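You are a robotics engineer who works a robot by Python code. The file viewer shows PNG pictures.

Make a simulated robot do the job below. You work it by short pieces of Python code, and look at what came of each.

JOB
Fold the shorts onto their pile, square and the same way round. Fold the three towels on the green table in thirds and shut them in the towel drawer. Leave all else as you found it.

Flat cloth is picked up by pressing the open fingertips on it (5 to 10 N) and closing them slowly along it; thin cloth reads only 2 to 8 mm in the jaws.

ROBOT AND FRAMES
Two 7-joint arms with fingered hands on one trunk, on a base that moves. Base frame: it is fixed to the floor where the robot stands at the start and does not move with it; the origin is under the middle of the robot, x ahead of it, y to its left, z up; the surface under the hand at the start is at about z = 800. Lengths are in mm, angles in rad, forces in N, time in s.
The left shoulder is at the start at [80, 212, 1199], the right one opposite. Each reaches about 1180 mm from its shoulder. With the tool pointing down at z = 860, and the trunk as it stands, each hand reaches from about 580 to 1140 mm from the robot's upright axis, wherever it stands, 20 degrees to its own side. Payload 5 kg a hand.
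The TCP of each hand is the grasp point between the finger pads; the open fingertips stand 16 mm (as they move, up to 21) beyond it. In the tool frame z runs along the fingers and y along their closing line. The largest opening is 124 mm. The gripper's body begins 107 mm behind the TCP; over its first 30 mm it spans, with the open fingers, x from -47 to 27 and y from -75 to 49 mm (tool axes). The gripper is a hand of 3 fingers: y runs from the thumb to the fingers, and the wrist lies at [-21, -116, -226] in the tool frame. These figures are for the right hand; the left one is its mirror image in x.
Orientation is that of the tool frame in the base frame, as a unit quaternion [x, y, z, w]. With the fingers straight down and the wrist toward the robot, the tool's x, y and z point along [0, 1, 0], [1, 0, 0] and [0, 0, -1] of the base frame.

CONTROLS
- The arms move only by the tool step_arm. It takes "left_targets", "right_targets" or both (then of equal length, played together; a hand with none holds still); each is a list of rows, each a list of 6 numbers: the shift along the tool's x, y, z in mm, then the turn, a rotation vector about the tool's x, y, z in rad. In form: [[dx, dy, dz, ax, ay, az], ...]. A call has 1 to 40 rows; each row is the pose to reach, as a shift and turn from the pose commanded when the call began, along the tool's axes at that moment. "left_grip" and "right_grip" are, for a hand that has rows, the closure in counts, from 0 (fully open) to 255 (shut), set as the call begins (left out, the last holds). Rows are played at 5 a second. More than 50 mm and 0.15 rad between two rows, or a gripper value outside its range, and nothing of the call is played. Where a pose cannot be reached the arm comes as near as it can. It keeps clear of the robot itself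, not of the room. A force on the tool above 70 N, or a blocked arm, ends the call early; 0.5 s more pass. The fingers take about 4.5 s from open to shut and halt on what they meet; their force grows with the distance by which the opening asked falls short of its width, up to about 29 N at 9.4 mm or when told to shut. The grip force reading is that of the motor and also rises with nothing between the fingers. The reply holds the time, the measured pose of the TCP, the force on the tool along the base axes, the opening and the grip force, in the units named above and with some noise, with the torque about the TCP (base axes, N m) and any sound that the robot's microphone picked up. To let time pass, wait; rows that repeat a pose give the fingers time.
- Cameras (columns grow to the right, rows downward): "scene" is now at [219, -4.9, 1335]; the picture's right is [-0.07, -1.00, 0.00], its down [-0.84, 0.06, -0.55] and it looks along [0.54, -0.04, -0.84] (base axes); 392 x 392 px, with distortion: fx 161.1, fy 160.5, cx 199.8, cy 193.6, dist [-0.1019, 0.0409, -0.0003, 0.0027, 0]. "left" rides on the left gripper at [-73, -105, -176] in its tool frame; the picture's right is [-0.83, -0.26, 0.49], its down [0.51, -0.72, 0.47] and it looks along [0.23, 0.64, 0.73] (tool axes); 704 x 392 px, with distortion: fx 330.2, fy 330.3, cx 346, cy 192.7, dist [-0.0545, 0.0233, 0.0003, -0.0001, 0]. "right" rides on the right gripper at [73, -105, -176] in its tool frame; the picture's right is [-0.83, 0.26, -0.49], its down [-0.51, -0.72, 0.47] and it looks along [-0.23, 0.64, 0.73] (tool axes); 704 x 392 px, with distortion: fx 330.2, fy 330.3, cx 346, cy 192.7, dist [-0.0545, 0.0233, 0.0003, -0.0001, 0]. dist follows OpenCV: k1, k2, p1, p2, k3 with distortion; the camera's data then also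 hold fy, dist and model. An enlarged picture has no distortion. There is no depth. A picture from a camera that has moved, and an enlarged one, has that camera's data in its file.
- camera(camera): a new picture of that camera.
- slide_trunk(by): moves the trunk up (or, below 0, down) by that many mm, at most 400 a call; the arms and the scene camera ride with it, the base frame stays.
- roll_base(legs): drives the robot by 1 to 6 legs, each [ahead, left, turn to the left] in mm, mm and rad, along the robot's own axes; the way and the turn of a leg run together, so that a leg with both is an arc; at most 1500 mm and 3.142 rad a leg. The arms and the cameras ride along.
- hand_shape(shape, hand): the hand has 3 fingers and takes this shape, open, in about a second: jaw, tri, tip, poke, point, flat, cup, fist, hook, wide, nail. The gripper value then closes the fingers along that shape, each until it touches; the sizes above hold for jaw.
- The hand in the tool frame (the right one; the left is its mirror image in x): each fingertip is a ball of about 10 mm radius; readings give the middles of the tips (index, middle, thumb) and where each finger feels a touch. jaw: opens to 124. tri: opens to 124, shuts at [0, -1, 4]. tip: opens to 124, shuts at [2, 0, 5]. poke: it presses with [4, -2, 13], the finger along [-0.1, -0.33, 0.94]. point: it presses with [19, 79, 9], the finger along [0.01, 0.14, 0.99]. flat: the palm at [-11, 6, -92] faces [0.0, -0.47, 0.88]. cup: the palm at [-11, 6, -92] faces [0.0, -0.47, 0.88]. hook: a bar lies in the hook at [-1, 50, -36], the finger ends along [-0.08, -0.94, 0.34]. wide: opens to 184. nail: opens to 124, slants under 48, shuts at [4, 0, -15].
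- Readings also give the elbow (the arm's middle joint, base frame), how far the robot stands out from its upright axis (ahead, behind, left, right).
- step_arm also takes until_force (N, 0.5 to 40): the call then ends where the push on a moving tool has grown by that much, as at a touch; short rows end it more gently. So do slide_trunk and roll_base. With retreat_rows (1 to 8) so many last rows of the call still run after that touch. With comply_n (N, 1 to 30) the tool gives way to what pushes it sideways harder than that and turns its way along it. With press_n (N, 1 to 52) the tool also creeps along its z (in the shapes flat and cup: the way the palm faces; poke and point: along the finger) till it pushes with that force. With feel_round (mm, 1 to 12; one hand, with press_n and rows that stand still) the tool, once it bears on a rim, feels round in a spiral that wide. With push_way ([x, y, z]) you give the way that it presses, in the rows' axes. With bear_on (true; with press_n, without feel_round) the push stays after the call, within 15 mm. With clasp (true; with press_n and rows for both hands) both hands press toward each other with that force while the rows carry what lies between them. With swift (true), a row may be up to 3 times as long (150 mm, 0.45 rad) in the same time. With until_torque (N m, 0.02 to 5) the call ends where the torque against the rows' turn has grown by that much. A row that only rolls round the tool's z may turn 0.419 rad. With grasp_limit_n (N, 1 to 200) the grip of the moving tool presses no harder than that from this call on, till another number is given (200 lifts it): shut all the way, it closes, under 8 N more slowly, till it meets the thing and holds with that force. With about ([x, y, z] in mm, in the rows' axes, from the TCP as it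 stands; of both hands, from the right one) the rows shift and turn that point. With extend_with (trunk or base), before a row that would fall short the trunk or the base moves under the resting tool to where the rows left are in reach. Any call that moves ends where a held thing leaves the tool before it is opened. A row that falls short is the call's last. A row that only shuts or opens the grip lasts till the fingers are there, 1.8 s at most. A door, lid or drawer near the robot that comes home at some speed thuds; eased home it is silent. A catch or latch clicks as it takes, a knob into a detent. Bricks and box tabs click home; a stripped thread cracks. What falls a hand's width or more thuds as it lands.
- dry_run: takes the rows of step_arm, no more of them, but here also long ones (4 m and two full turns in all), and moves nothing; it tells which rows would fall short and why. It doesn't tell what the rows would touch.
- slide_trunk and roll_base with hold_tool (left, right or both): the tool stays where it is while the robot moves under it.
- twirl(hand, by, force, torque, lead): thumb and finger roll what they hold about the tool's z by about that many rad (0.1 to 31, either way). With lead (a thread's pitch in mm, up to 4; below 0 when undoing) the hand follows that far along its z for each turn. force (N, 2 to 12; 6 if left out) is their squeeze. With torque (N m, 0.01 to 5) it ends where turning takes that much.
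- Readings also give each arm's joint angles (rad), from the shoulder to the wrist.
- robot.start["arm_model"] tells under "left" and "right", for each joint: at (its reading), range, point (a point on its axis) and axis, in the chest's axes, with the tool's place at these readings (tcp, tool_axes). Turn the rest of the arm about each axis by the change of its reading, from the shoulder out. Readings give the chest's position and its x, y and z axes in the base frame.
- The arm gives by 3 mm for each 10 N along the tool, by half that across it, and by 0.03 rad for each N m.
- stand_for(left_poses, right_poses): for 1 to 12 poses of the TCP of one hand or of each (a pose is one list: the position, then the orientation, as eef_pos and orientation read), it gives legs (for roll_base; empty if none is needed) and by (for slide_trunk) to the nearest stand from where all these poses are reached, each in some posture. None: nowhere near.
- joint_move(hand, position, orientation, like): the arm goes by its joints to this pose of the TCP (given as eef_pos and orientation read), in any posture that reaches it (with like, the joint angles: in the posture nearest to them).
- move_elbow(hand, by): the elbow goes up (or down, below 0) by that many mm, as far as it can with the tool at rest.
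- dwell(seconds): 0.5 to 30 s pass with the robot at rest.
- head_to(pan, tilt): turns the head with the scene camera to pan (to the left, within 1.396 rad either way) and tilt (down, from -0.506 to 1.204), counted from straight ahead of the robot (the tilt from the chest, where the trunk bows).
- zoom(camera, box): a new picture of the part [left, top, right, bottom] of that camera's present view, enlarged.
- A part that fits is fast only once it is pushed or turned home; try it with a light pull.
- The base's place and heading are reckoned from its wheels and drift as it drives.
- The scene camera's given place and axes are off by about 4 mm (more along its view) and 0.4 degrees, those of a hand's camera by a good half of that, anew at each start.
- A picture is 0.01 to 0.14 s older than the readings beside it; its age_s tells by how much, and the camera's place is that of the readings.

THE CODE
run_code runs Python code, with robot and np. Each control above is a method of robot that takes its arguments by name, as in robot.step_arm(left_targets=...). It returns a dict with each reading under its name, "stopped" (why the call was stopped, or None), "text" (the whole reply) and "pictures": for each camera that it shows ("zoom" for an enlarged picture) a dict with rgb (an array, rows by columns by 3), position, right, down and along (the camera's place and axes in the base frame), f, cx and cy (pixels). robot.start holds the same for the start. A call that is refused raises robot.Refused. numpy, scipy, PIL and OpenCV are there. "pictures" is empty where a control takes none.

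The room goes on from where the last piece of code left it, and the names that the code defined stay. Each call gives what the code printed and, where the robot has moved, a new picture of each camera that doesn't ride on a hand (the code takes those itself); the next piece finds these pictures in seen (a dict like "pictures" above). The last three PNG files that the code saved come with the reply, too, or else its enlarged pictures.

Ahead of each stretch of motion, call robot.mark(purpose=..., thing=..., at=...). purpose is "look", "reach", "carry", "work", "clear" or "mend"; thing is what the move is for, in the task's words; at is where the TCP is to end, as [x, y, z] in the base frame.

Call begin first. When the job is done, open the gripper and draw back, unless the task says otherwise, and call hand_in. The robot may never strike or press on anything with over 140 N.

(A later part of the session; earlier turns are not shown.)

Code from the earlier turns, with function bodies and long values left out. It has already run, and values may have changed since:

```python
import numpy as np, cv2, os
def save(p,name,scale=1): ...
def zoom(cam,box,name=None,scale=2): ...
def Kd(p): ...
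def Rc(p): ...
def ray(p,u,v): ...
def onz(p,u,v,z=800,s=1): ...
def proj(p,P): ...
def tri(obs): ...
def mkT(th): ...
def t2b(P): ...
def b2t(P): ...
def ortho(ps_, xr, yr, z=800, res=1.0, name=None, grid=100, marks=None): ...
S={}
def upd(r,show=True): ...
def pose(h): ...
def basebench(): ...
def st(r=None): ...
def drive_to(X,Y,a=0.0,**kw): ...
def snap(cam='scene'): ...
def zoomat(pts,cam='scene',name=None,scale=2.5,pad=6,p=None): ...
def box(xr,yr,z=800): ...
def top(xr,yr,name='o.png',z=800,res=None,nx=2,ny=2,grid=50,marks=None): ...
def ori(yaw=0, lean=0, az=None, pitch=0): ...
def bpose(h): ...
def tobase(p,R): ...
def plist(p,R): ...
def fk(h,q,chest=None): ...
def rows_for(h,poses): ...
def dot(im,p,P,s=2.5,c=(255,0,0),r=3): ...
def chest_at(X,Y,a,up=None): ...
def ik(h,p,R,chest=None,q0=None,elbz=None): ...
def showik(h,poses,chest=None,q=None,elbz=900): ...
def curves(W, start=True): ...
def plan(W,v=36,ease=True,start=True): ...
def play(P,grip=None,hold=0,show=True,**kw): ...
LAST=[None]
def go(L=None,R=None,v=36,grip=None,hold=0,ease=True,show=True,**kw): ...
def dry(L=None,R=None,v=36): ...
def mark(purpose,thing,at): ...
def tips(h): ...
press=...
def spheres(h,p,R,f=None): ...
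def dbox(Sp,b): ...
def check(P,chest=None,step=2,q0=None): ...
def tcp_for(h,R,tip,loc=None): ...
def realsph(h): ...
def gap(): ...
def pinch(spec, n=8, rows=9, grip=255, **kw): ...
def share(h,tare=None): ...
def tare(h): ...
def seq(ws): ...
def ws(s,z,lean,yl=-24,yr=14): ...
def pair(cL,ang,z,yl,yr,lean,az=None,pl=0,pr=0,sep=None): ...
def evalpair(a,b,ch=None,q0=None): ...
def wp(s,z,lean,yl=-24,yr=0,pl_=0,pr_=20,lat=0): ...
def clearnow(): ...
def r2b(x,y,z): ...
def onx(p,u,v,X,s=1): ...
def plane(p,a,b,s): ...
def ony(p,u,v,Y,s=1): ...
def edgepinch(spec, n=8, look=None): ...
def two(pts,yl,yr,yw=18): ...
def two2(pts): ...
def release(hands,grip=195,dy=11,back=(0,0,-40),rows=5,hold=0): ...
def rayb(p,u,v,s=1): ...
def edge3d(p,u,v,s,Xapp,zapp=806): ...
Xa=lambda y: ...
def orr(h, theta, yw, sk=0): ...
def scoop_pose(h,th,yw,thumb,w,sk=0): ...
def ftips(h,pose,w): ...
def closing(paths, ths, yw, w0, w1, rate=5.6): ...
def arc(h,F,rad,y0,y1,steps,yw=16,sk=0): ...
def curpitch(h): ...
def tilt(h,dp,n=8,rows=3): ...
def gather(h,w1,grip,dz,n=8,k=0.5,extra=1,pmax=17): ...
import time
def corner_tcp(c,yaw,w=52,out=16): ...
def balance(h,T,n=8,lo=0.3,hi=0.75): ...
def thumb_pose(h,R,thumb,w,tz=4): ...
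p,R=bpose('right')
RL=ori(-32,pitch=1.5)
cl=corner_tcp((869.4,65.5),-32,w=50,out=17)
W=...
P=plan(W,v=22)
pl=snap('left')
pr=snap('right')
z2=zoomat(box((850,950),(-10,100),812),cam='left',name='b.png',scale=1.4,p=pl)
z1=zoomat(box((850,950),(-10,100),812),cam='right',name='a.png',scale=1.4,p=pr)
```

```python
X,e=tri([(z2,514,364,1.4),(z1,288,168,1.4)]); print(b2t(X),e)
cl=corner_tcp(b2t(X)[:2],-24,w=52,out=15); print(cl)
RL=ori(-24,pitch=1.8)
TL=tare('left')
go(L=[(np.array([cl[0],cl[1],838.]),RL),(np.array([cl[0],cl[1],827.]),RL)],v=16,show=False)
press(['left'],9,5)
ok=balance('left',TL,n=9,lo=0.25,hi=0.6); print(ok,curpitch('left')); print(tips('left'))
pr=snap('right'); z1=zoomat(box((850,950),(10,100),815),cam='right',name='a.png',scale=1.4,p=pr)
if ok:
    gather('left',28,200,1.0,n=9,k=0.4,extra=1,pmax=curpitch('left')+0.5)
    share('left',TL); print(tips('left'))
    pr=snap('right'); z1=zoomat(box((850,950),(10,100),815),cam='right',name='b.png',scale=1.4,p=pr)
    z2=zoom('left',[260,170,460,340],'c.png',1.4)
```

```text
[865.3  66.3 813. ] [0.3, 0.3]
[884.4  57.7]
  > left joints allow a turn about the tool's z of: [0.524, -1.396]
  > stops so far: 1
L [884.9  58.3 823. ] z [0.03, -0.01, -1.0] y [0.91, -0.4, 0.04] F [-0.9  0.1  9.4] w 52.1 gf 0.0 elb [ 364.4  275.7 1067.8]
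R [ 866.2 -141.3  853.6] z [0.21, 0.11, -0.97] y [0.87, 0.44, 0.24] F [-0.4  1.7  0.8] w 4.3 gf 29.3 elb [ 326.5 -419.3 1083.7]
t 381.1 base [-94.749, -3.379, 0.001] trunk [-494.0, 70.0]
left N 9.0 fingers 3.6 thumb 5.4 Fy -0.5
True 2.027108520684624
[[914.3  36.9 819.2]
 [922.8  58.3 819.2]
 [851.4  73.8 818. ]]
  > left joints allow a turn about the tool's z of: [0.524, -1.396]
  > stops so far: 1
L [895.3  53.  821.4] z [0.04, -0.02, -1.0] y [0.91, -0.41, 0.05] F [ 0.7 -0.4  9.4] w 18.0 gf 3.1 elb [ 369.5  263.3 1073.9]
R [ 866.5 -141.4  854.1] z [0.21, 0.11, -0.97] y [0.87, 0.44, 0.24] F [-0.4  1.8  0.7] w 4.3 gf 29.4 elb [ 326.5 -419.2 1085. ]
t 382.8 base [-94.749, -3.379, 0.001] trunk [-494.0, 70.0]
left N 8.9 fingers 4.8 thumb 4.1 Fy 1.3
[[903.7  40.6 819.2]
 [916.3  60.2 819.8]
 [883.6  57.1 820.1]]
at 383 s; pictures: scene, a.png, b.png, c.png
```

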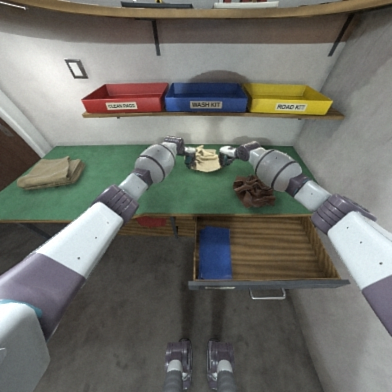

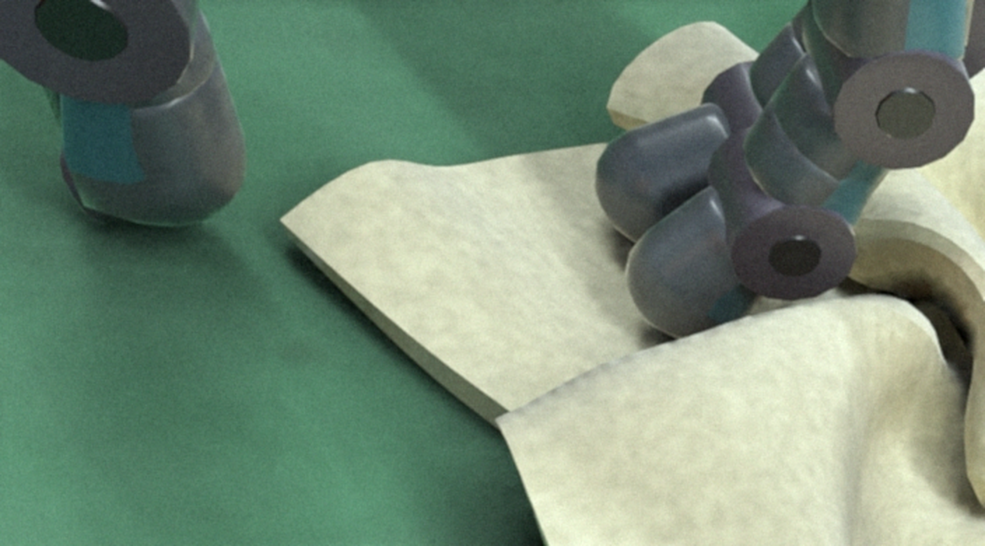

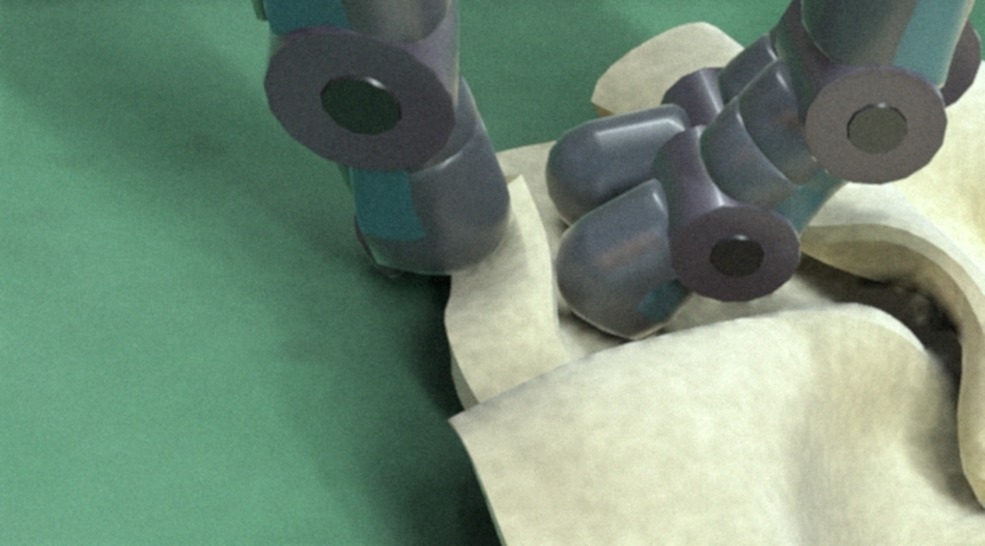

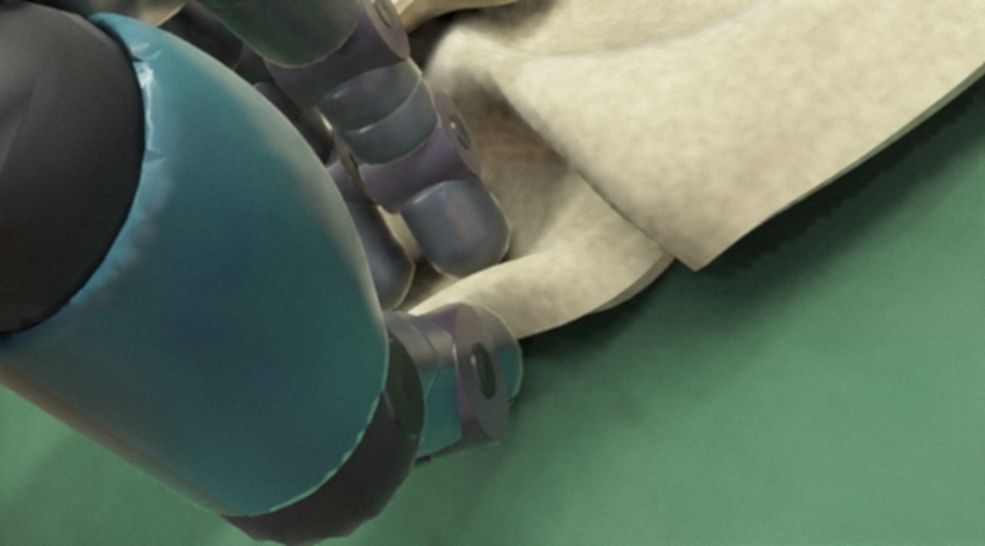

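```python
upd(robot.step_arm(left_targets=[[0,0,0,0,0,0]]*7,left_grip=255,press_n=8)); print(S['left_fingertips'])
p,R=bpose('left'); q,Q=bpose('right')
mark('work','cream towel',[600,102,1310])
go(L=[(p+[-3,2,20],R),(np.array([872,62,880.]),ori(-24,pitch=12))],R=[(q+[0,0,8],Q),(np.array([866,-143,880.]),ori(26,pitch=14))],v=18)
pr=snap('right'); save(pr,'r.png',1.6); save(snap('left'),'l.png',1.6)
pz=zoomat(box((820,1000),(-190,120),850),name='c.png',scale=2.4)
```

```text
> left joints allow a turn about the tool's z of: [0.524, -1.396]
  > stops so far: 1
L [896.1  55.4 822.5] z [0.04, -0.02, -1.0] y [0.91, -0.4, 0.05] F [4.9 4.8 8.9] w 0.0 gf 29.0 elb [ 370.   264.2 1074. ]
R [ 866.5 -141.1  854. ] z [0.22, 0.11, -0.97] y [0.87, 0.44, 0.24] F [-0.   2.1  0.8] w 4.3 gf 29.1 elb [ 327.5 -419.7 1085.1]
t 384.9 base [-94.749, -3.379, 0.001] trunk [-494.0, 70.0]
[[-12.0, 9.9, 5.4], [15.5, 4.0, 2.5], [0.6, -1.6, 0.4]]
STOPPED: stopped in row 4 (left hand): the held thing left the tool; the commanded pose is now the measured one
  > left joints allow a turn about the tool's z of: [0.873, -1.745]
  > right joints allow a turn about the tool's z of: [2.269, -1.047]
  > stops so far: 1
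  > stopped in row 4 (left hand): the held thing left the tool; the commanded pose is now the measured one
L [880.1  59.1 862.3] z [0.13, -0.05, -0.99] y [0.9, -0.41, 0.14] F [-0.3  0.5  0.3] w 0.0 gf 29.1 elb [ 347.8  309.5 1052.3]
R [ 866.7 -142.6  873.7] z [0.22, 0.11, -0.97] y [0.87, 0.43, 0.24] F [0.3 1.7 0.9] w 4.3 gf 29.1 elb [ 327.  -425.2 1090. ]
t 386.2 base [-94.84, -3.338, 0.001] trunk [-494.0, 69.0]
at 386 s; pictures: scene, r.png, l.png, c.png
```

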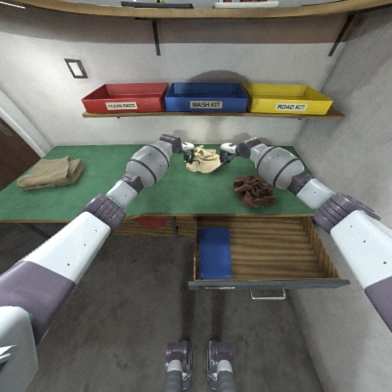

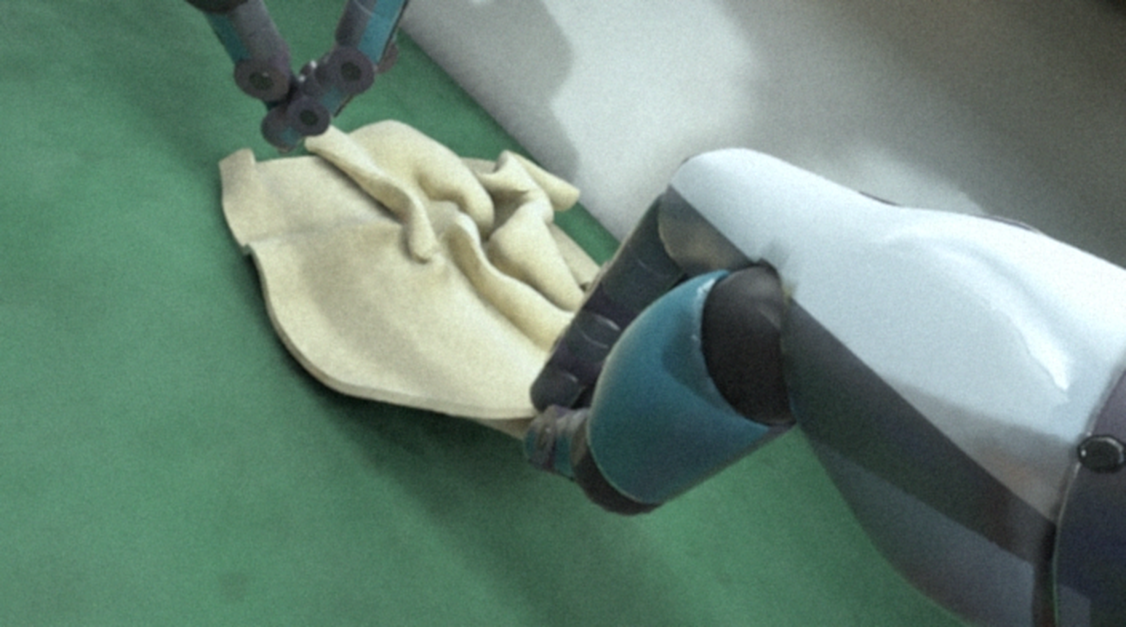

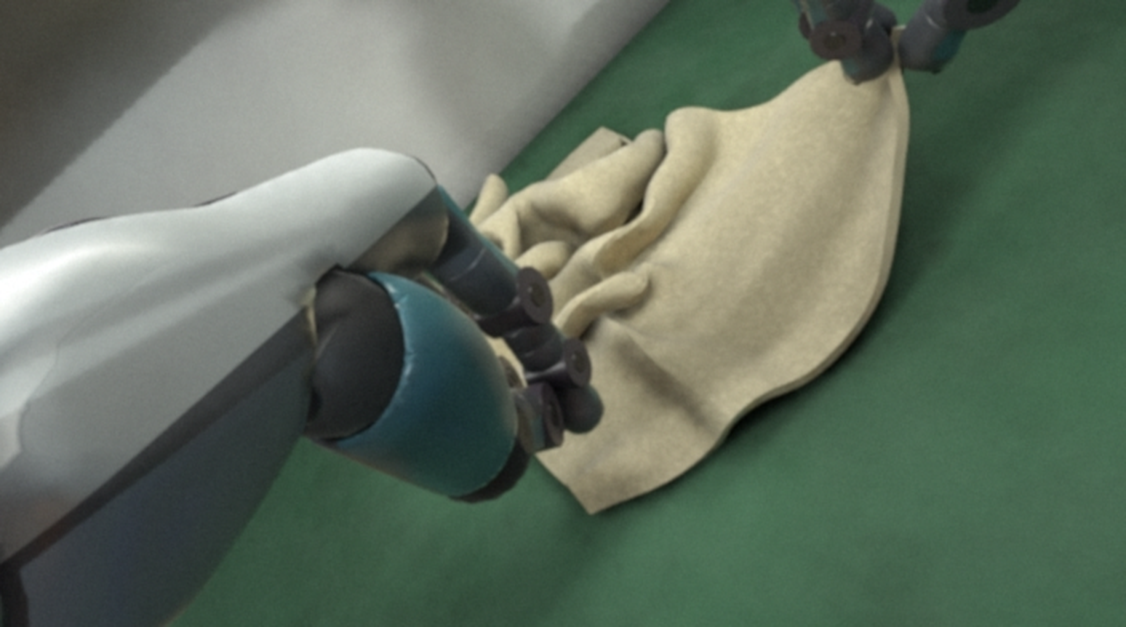

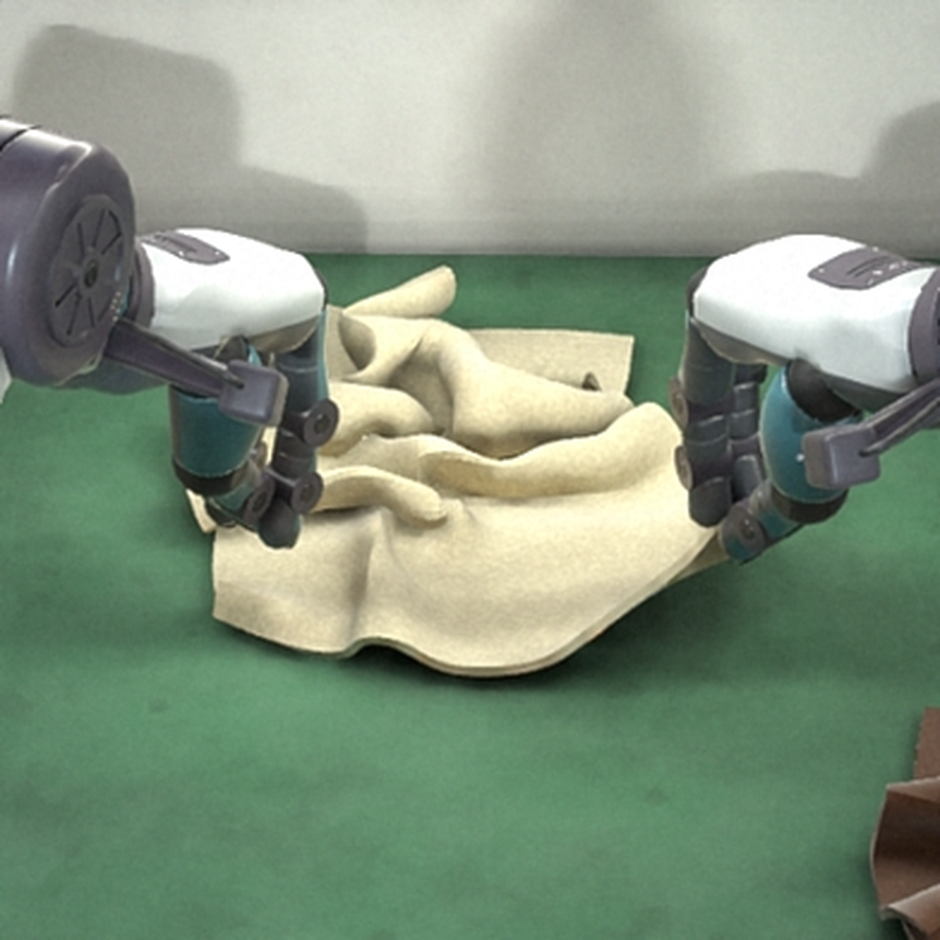

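```python
z1=zoom('right',[110,60,230,170],'a.png',1.4); z2=zoom('left',[320,250,480,340],'b.png',1.4)
pl=snap('left'); pr=snap('right')
ortho([pr,z1],(820,980),(-60,120),z=808,res=0.2,name='o.png',grid=25);
X,e=tri([(pl,592,513,1.6),(pr,220,163,1.6)]); print(b2t(X),e)
```

```text
[867.   77.8 817.8] [0.8, 0.8]
at 386 s; pictures: a.png, b.png, o.png
```

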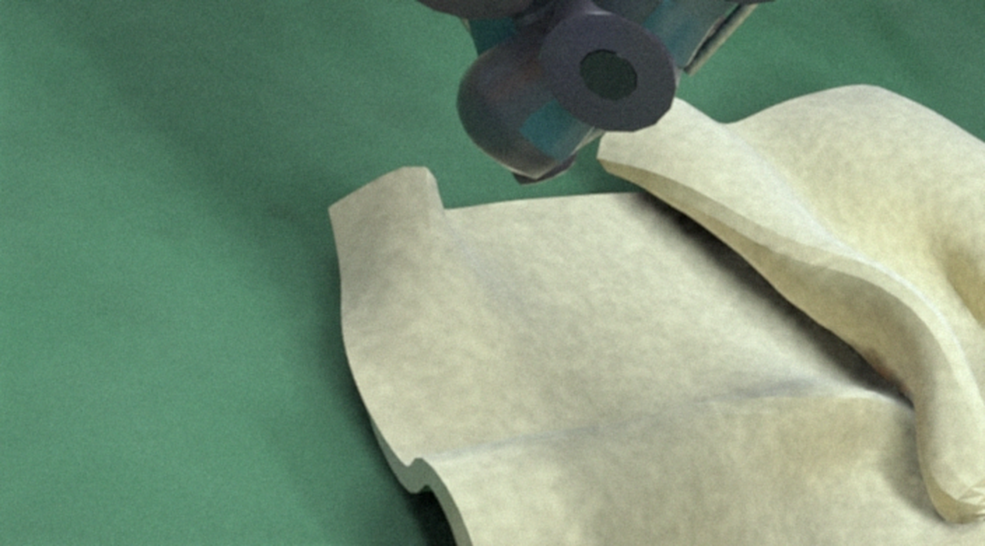

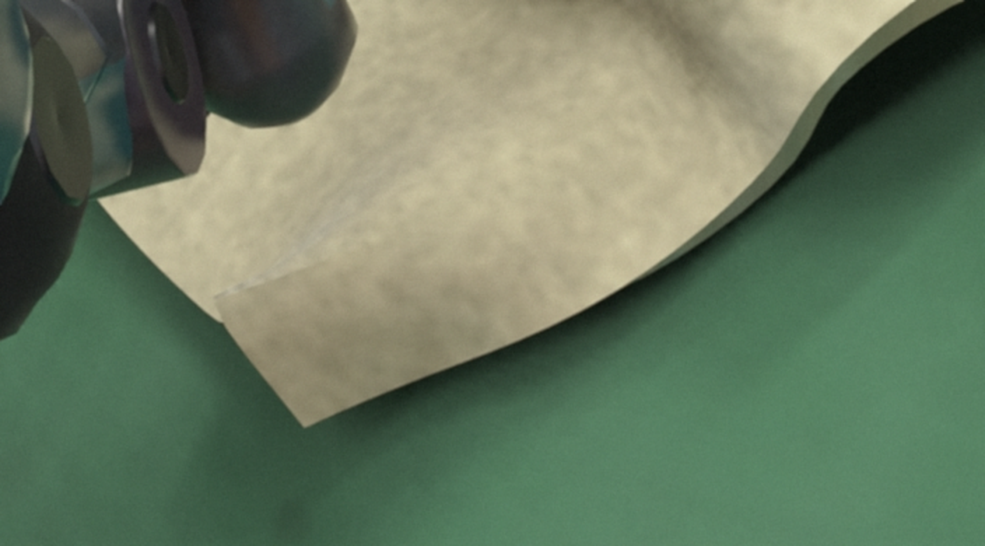

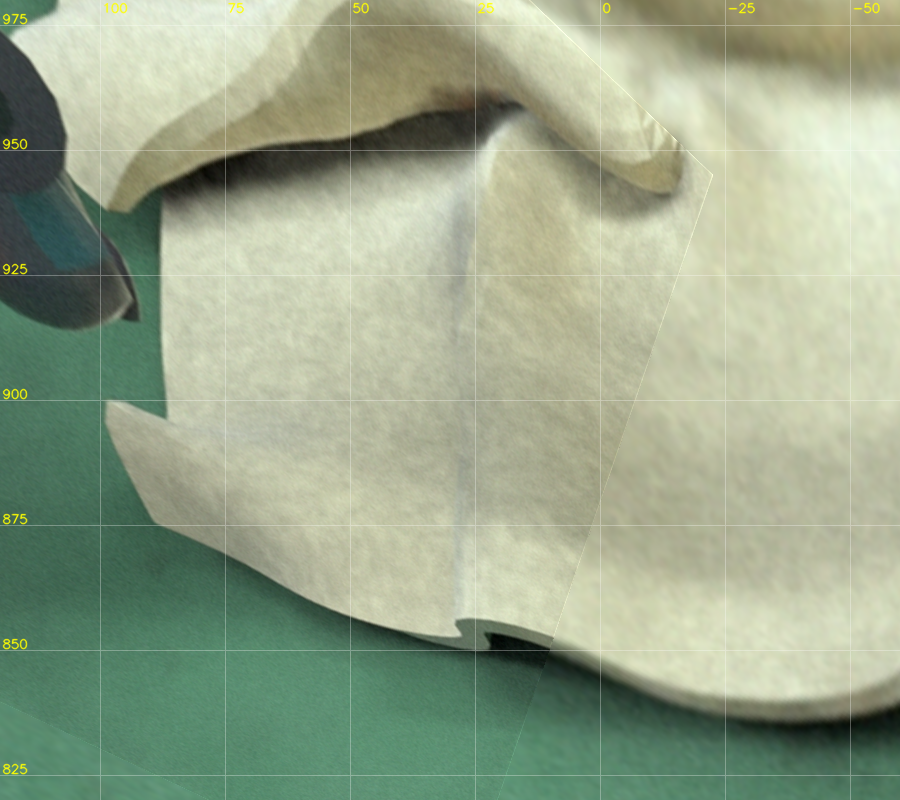

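```python
cl=corner_tcp((867,77.8),-42,w=64,out=15); print(cl)
RL=ori(-42,pitch=1.8)
mark('mend','cream towel corner',[cl[0],cl[1],822])
p,R=bpose('left')
P=plan({'left':[(np.array([cl[0],cl[1],852.]),RL)]},v=13); print(len(P['left']))
play(P,grip=124,show=False,hold=max(0,9-len(P['left'])))
TL=tare('left')
go(L=[(np.array([cl[0],cl[1],827.]),RL)],v=14,show=False)
press(['left'],9,5)
ok=balance('left',TL,n=9,lo=0.25,hi=0.65); print(ok,curpitch('left')); print(tips('left'))
pr=snap('right'); z1=zoomat(box((850,950),(10,100),815),cam='right',name='a.png',scale=1.4,p=pr)
if ok:
    gather('left',30,196,1.0,n=9,k=0.4,extra=1,pmax=curpitch('left')+0.5)
    share('left',TL); print(tips('left'))
    pr=snap('right'); z1=zoomat(box((850,950),(10,100),815),cam='right',name='b.png',scale=1.4,p=pr)
    z2=zoom('left',[260,170,460,340],'c.png',1.4)
```

```text
[887.1  59.7]
10
  > left joints allow a turn about the tool's z of: [0.175, -1.745]
  > stops so far: 1
L [887.2  59.7 823.2] z [0.03, -0.02, -1.0] y [0.74, -0.67, 0.03] F [0.4 1.7 8.5] w 63.5 gf 0.0 elb [ 381.6  255.6 1093.9]
R [ 866.  -142.3  873.3] z [0.22, 0.11, -0.97] y [0.87, 0.43, 0.24] F [-0.2  1.7  0.9] w 4.3 gf 29.3 elb [ 326.9 -425.1 1090.1]
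t 390.5 base [-94.749, -3.379, 0.001] trunk [-494.0, 69.0]
left N 8.0 fingers 3.1 thumb 5.0 Fy -0.6
True 1.7619266831782787
[[911.   25.6 820.1]
 [928.5  43.9 821.1]
 [856.1  89.5 817.9]]
  > left joints allow a turn about the tool's z of: [0.0, -1.571]
  > stops so far: 1
L [896.8  49.  821.9] z [0.04, -0.02, -1.0] y [0.74, -0.67, 0.04] F [ 1.9 -1.3  7.7] w 19.5 gf 4.5 elb [ 389.1  235.9 1106. ]
R [ 866.3 -142.7  874.1] z [0.22, 0.11, -0.97] y [0.87, 0.43, 0.24] F [-0.3  2.   0.8] w 4.3 gf 29.1 elb [ 327.2 -425.1 1090.9]
t 392.4 base [-94.749, -3.379, 0.001] trunk [-494.0, 69.0]
left N 7.1 fingers 8.2 thumb -1.1 Fy 2.6
[[901.8  34.6 819.1]
 [921.8  45.5 820.2]
 [887.9  56.2 820.6]]
at 393 s; pictures: scene, a.png, b.png, c.png
```

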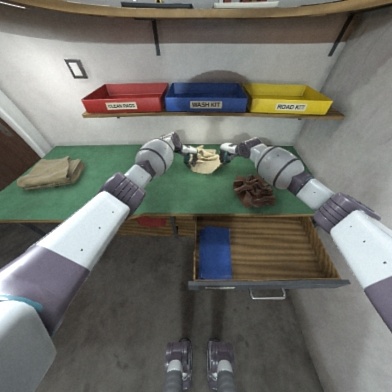

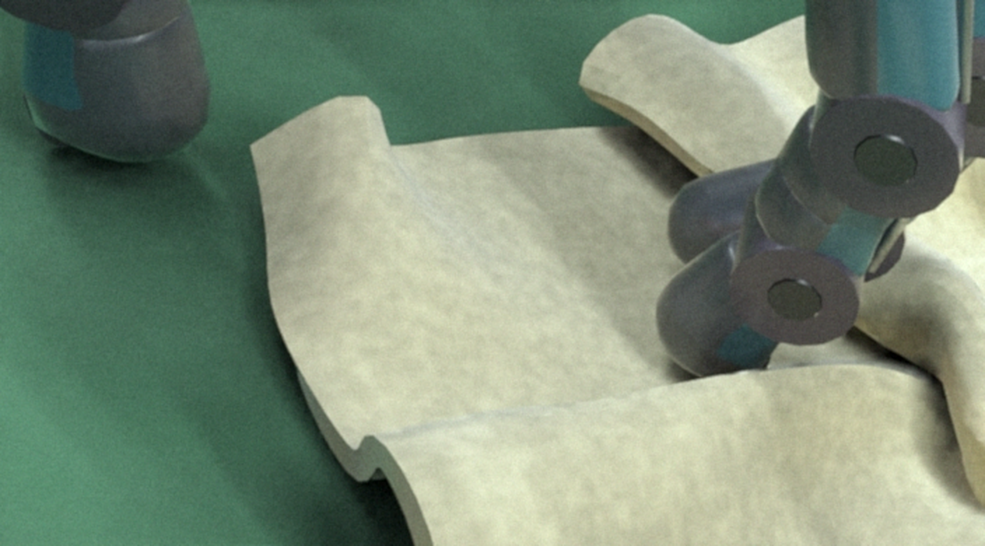

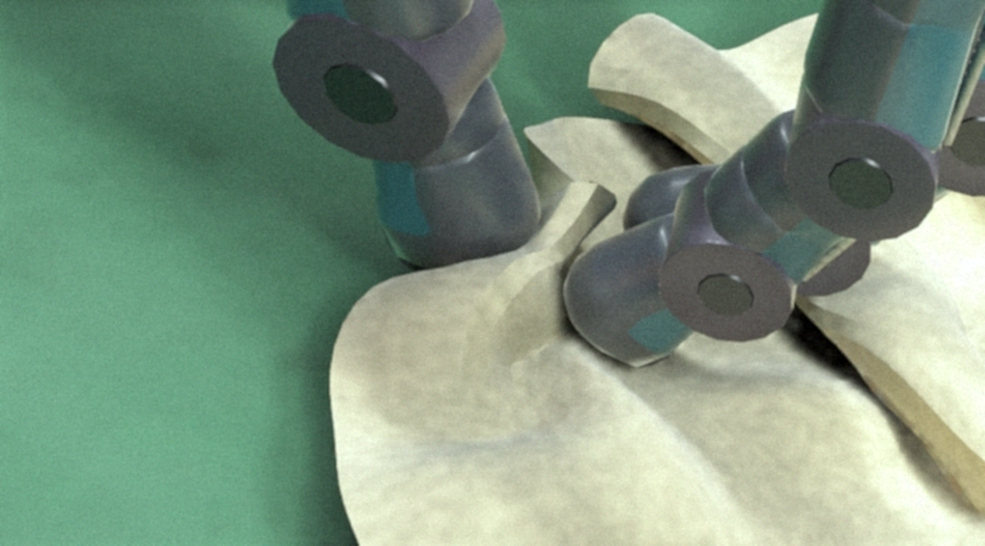

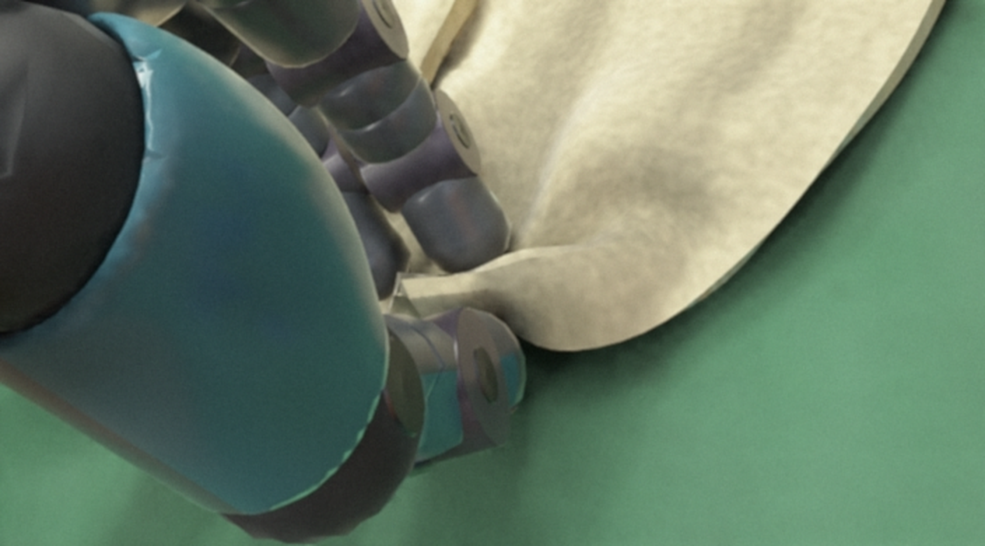

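```python
upd(robot.step_arm(left_targets=[[0,0,0,-0.03,0,0]]*7,left_grip=255,press_n=8)); print(S['left_fingertips'])
p,R=bpose('left')
mark('work','cream towel',[600,102,1310])
go(L=[(p+[-3,2,20],R),(np.array([876,56,874.]),ori(-38,pitch=12))],v=18)
pr=snap('right'); save(pr,'r.png',1.6); save(snap('left'),'l.png',1.6)
pz=zoomat(box((820,1000),(-190,120),850),name='c.png',scale=2.4)
```

```text
> left joints allow a turn about the tool's z of: [0.175, -1.745]
  > stops so far: 1
L [898.2  51.1 822.5] z [0.06, -0.05, -1.0] y [0.74, -0.67, 0.07] F [2.8 1.5 9.6] w 4.3 gf 29.3 elb [ 385.6  243.  1098.9]
R [ 866.8 -141.9  873.7] z [0.22, 0.11, -0.97] y [0.87, 0.43, 0.24] F [-0.2  1.9  1.1] w 4.3 gf 29.4 elb [ 326.9 -425.3 1090. ]
t 394.6 base [-94.617, -3.33, 0.001] trunk [-494.0, 69.0]
[[-12.5, 9.7, 5.0], [14.9, 9.9, 2.6], [-2.3, -9.6, 1.8]]
  > left joints allow a turn about the tool's z of: [0.698, -2.269]
  > stops so far: 1
L [874.9  55.2 868.4] z [0.16, -0.12, -0.98] y [0.77, -0.6, 0.2] F [-0.2  0.1  0.5] w 0.0 gf 29.1 elb [ 344.4  314.3 1048. ]
R [ 867.2 -142.5  873.8] z [0.22, 0.11, -0.97] y [0.87, 0.43, 0.24] F [-0.1  2.1  0.9] w 4.3 gf 28.9 elb [ 327.2 -425.3 1091.1]
t 396.4 base [-94.749, -3.379, 0.001] trunk [-494.0, 69.0]
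at 396 s; pictures: scene, r.png, l.png, c.png
```

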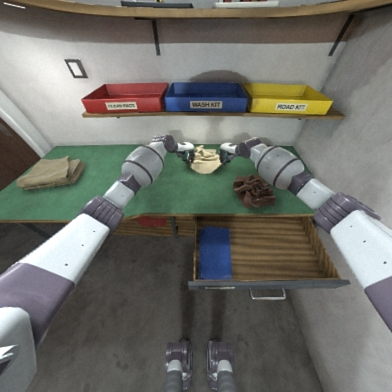

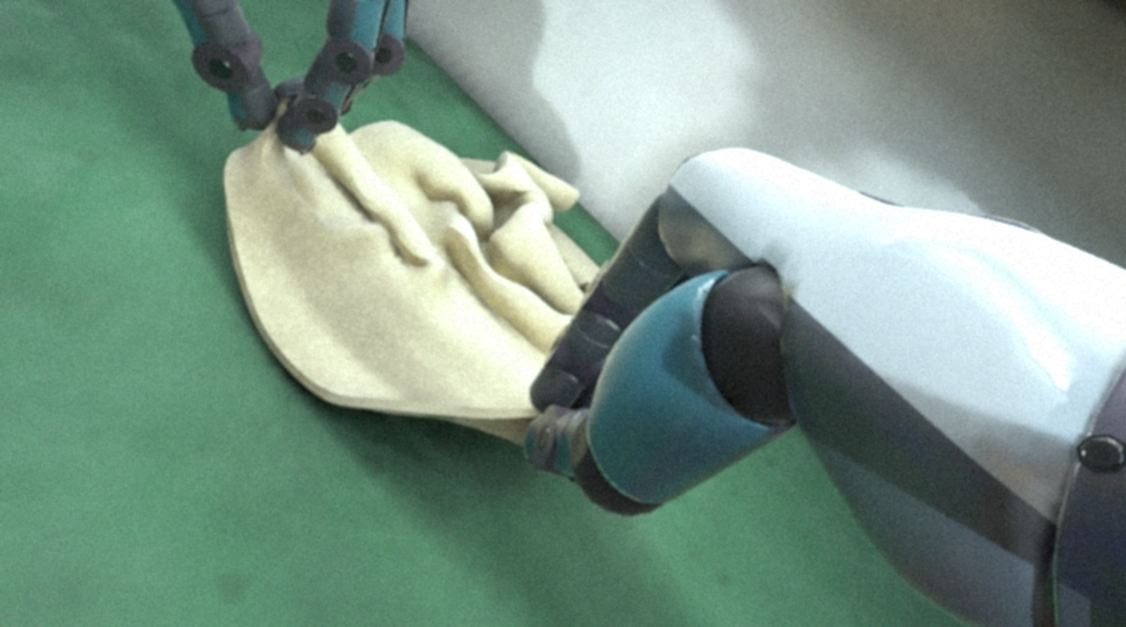

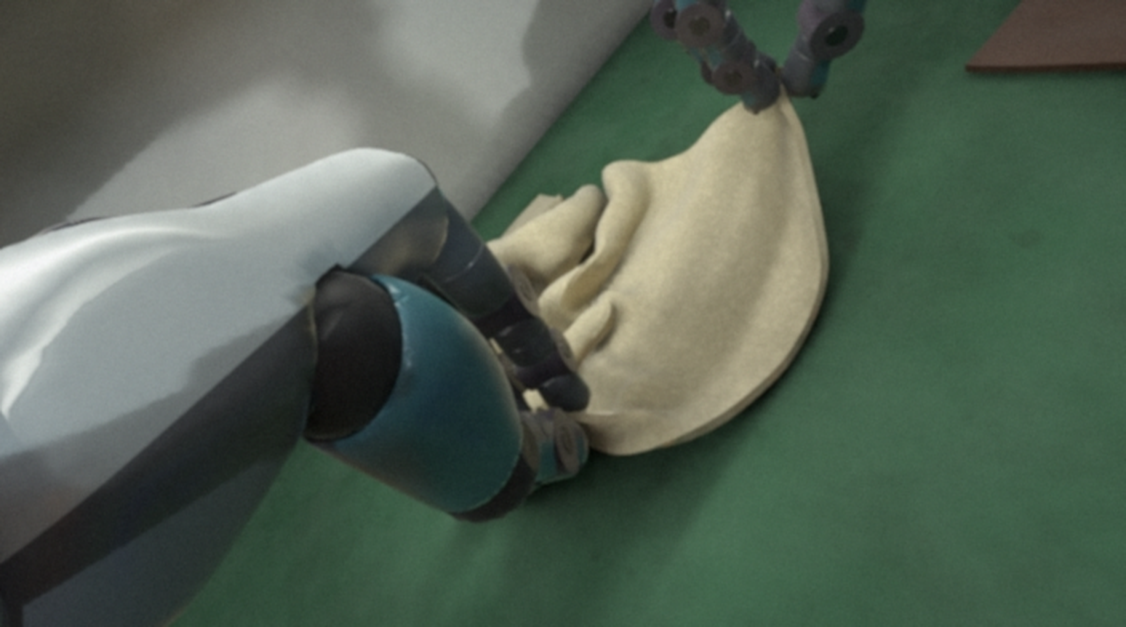

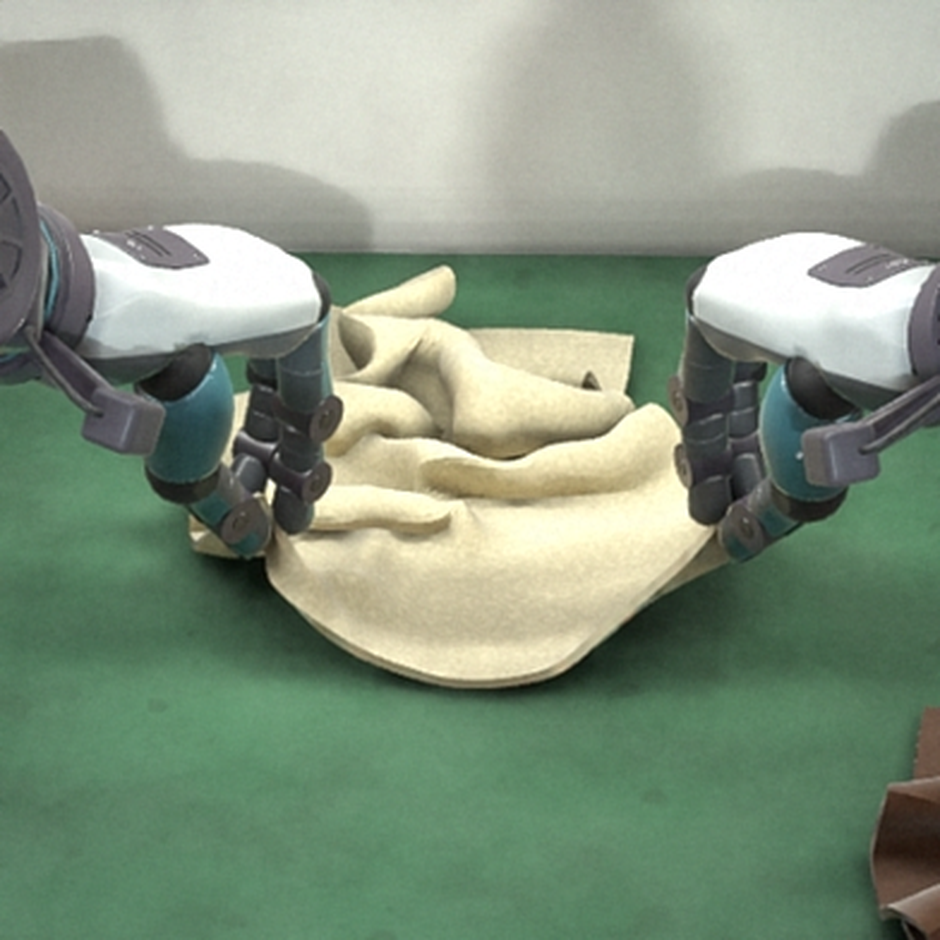

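```python
W={'left':[(np.array([820,76,930.]),ori(-34,pitch=22)),(np.array([755,92,1020.]),ori(-28,pitch=35)),(np.array([700,100,1110.]),ori(-24,pitch=48))],
   'right':[(np.array([818,-134,930.]),ori(24,pitch=22)),(np.array([755,-126,1020.]),ori(22,pitch=35)),(np.array([700,-122,1110.]),ori(21,pitch=48))]}
P=plan(W,v=28); check(P)
play(P)
ps=snap(); z3=zoomat(np.array([[700,200,1130],[700,-200,1130],[700,200,800],[700,-200,800.]]),name='c.png',scale=2.4,p=ps)
save(snap('left'),'l.png',1.5); save(snap('right'),'r.png',1.5); print(S['left_fingertips'])
```

```text
left ik err 0.0 margin 0.48 end elbow [168.8 399.5 922.1]
right ik err 0.0 margin 0.47 end elbow [ 181.8 -511.8 1006. ]
   arms apart 127
  > left joints allow a turn about the tool's z of: [4.887, -2.443]
  > right joints allow a turn about the tool's z of: [2.443, -0.698]
  > stops so far: 1
L [ 699.8  100.1 1109.5] z [0.68, -0.31, -0.67] y [0.61, -0.27, 0.74] F [-0.2 -0.4  0.4] w 0.0 gf 29.2 elb [171.3 418.7 933.1]
R [ 699.7 -122.9 1109.2] z [0.69, 0.27, -0.67] y [0.63, 0.24, 0.74] F [-0.   1.3  0.3] w 4.0 gf 29.1 elb [ 183.8 -522.4 1018. ]
t 399.3 base [-94.749, -3.379, 0.001] trunk [-494.0, 69.0]
[[-12.1, 8.8, 5.9], [14.9, 7.0, 2.5], [0.1, -8.2, 2.7]]
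at 400 s; pictures: scene, c.png, l.png, r.png
```

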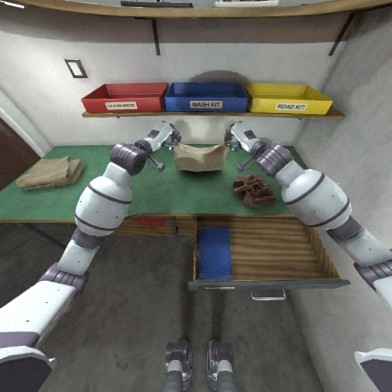

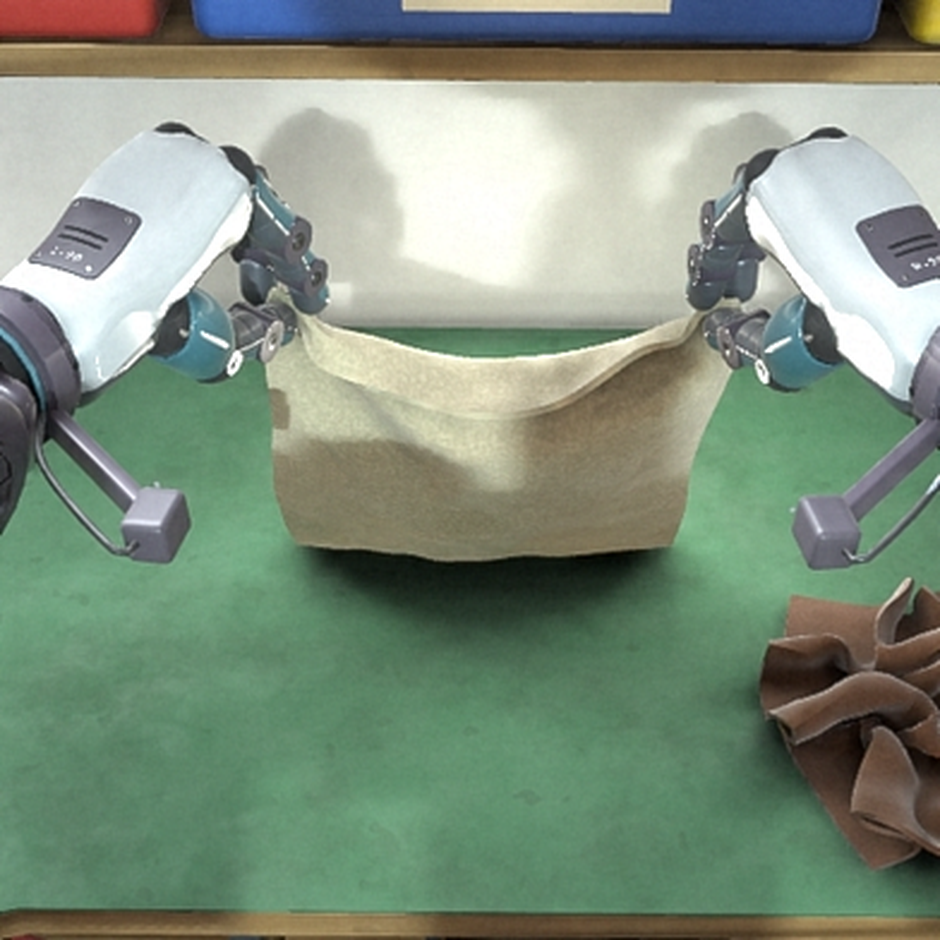

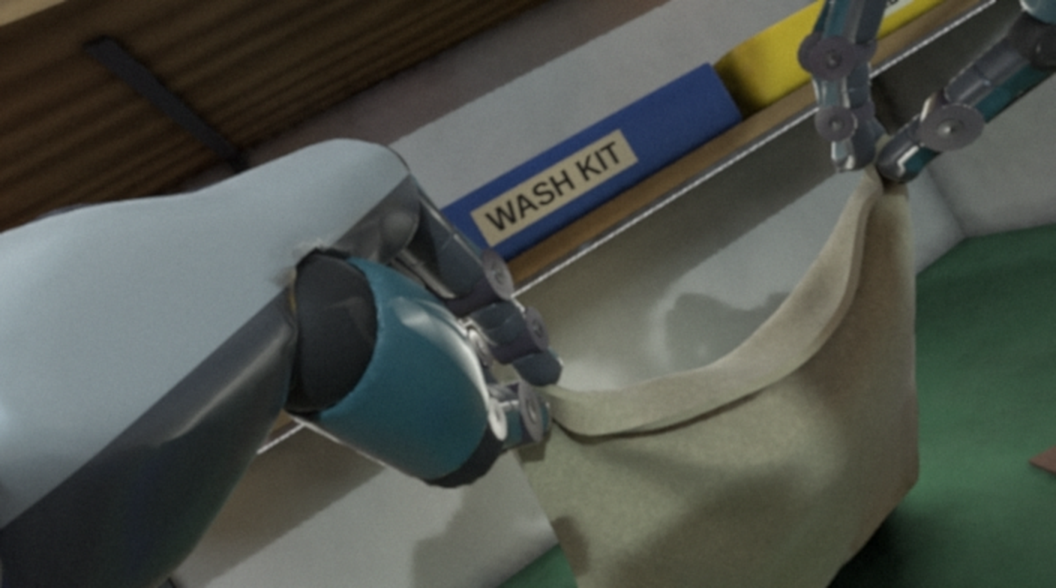

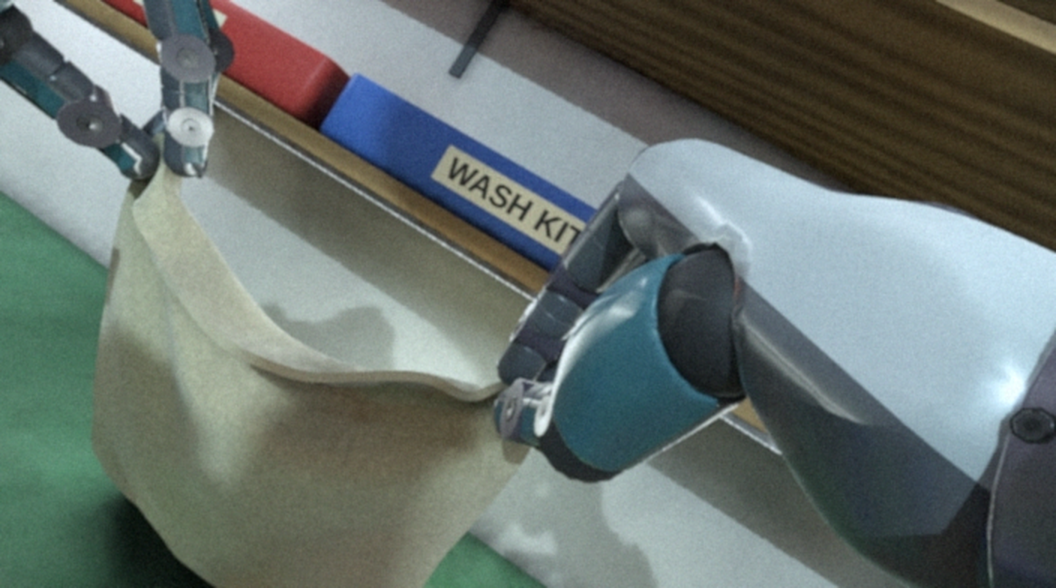

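```python
W={'left':[(np.array([650,106,1200.]),ori(-21,pitch=60)),(np.array([612,110,1285.]),ori(-18,pitch=70))],
   'right':[(np.array([650,-124,1200.]),ori(20,pitch=60)),(np.array([612,-126,1285.]),ori(18,pitch=70))]}
P=plan(W,v=28); check(P)
play(P)
if not LAST[0]['stopped']:
    drive_to(-200,-2,0.0)
time.sleep(2.5)
ps=snap(); z4=zoomat(np.array([[510,200,1310],[510,-200,1310],[510,200,760],[510,-200,760.]]),name='c.png',scale=2.4,p=ps)
save(snap('left'),'l.png',1.5); save(snap('right'),'r.png',1.5); print(S['left_fingertips'])
```

```text
left ik err 0.0 margin 0.18 end elbow [160.1 362.2 900.6]
right ik err 0.0 margin 0.18 end elbow [ 163.8 -498.7  980.6]
   arms apart 177
  > left joints allow a turn about the tool's z of: [5.236, -2.269]
  > right joints allow a turn about the tool's z of: [2.269, -1.047]
  > stops so far: 1
L [ 611.   109.8 1284.3] z [0.9, -0.29, -0.34] y [0.32, -0.11, 0.94] F [-0.2 -0.1  0.4] w 0.0 gf 29.0 elb [158.5 364.1 901. ]
R [ 611.  -124.6 1285.1] z [0.9, 0.29, -0.34] y [0.32, 0.11, 0.94] F [-0.2  0.6  0. ] w 3.4 gf 29.1 elb [ 164.2 -500.   981.9]
t 402.3 base [-94.749, -3.379, 0.001] trunk [-494.0, 69.0]
leg [-105.3    1.4] -0.001
  > stops so far: 1
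L [ 506.6  110.4 1283.7] z [0.9, -0.29, -0.34] y [0.32, -0.11, 0.94] F [ 0.1 -0.6  0. ] w 0.0 gf 29.4 elb [ 53.5 365.8 901.2]
R [ 506.3 -124.1 1284.3] z [0.9, 0.29, -0.34] y [0.32, 0.1, 0.94] F [-0.2  0.6 -0.5] w 3.4 gf 28.9 elb [  57.2 -498.6  981.9]
t 404.1 base [-202.81, -3.653, 0.0] trunk [-494.0, 70.0]
[[-12.6, 9.0, 6.2], [14.7, 6.9, 3.6], [-0.2, -7.0, 2.1]]
at 408 s; pictures: scene, c.png, l.png, r.png
```

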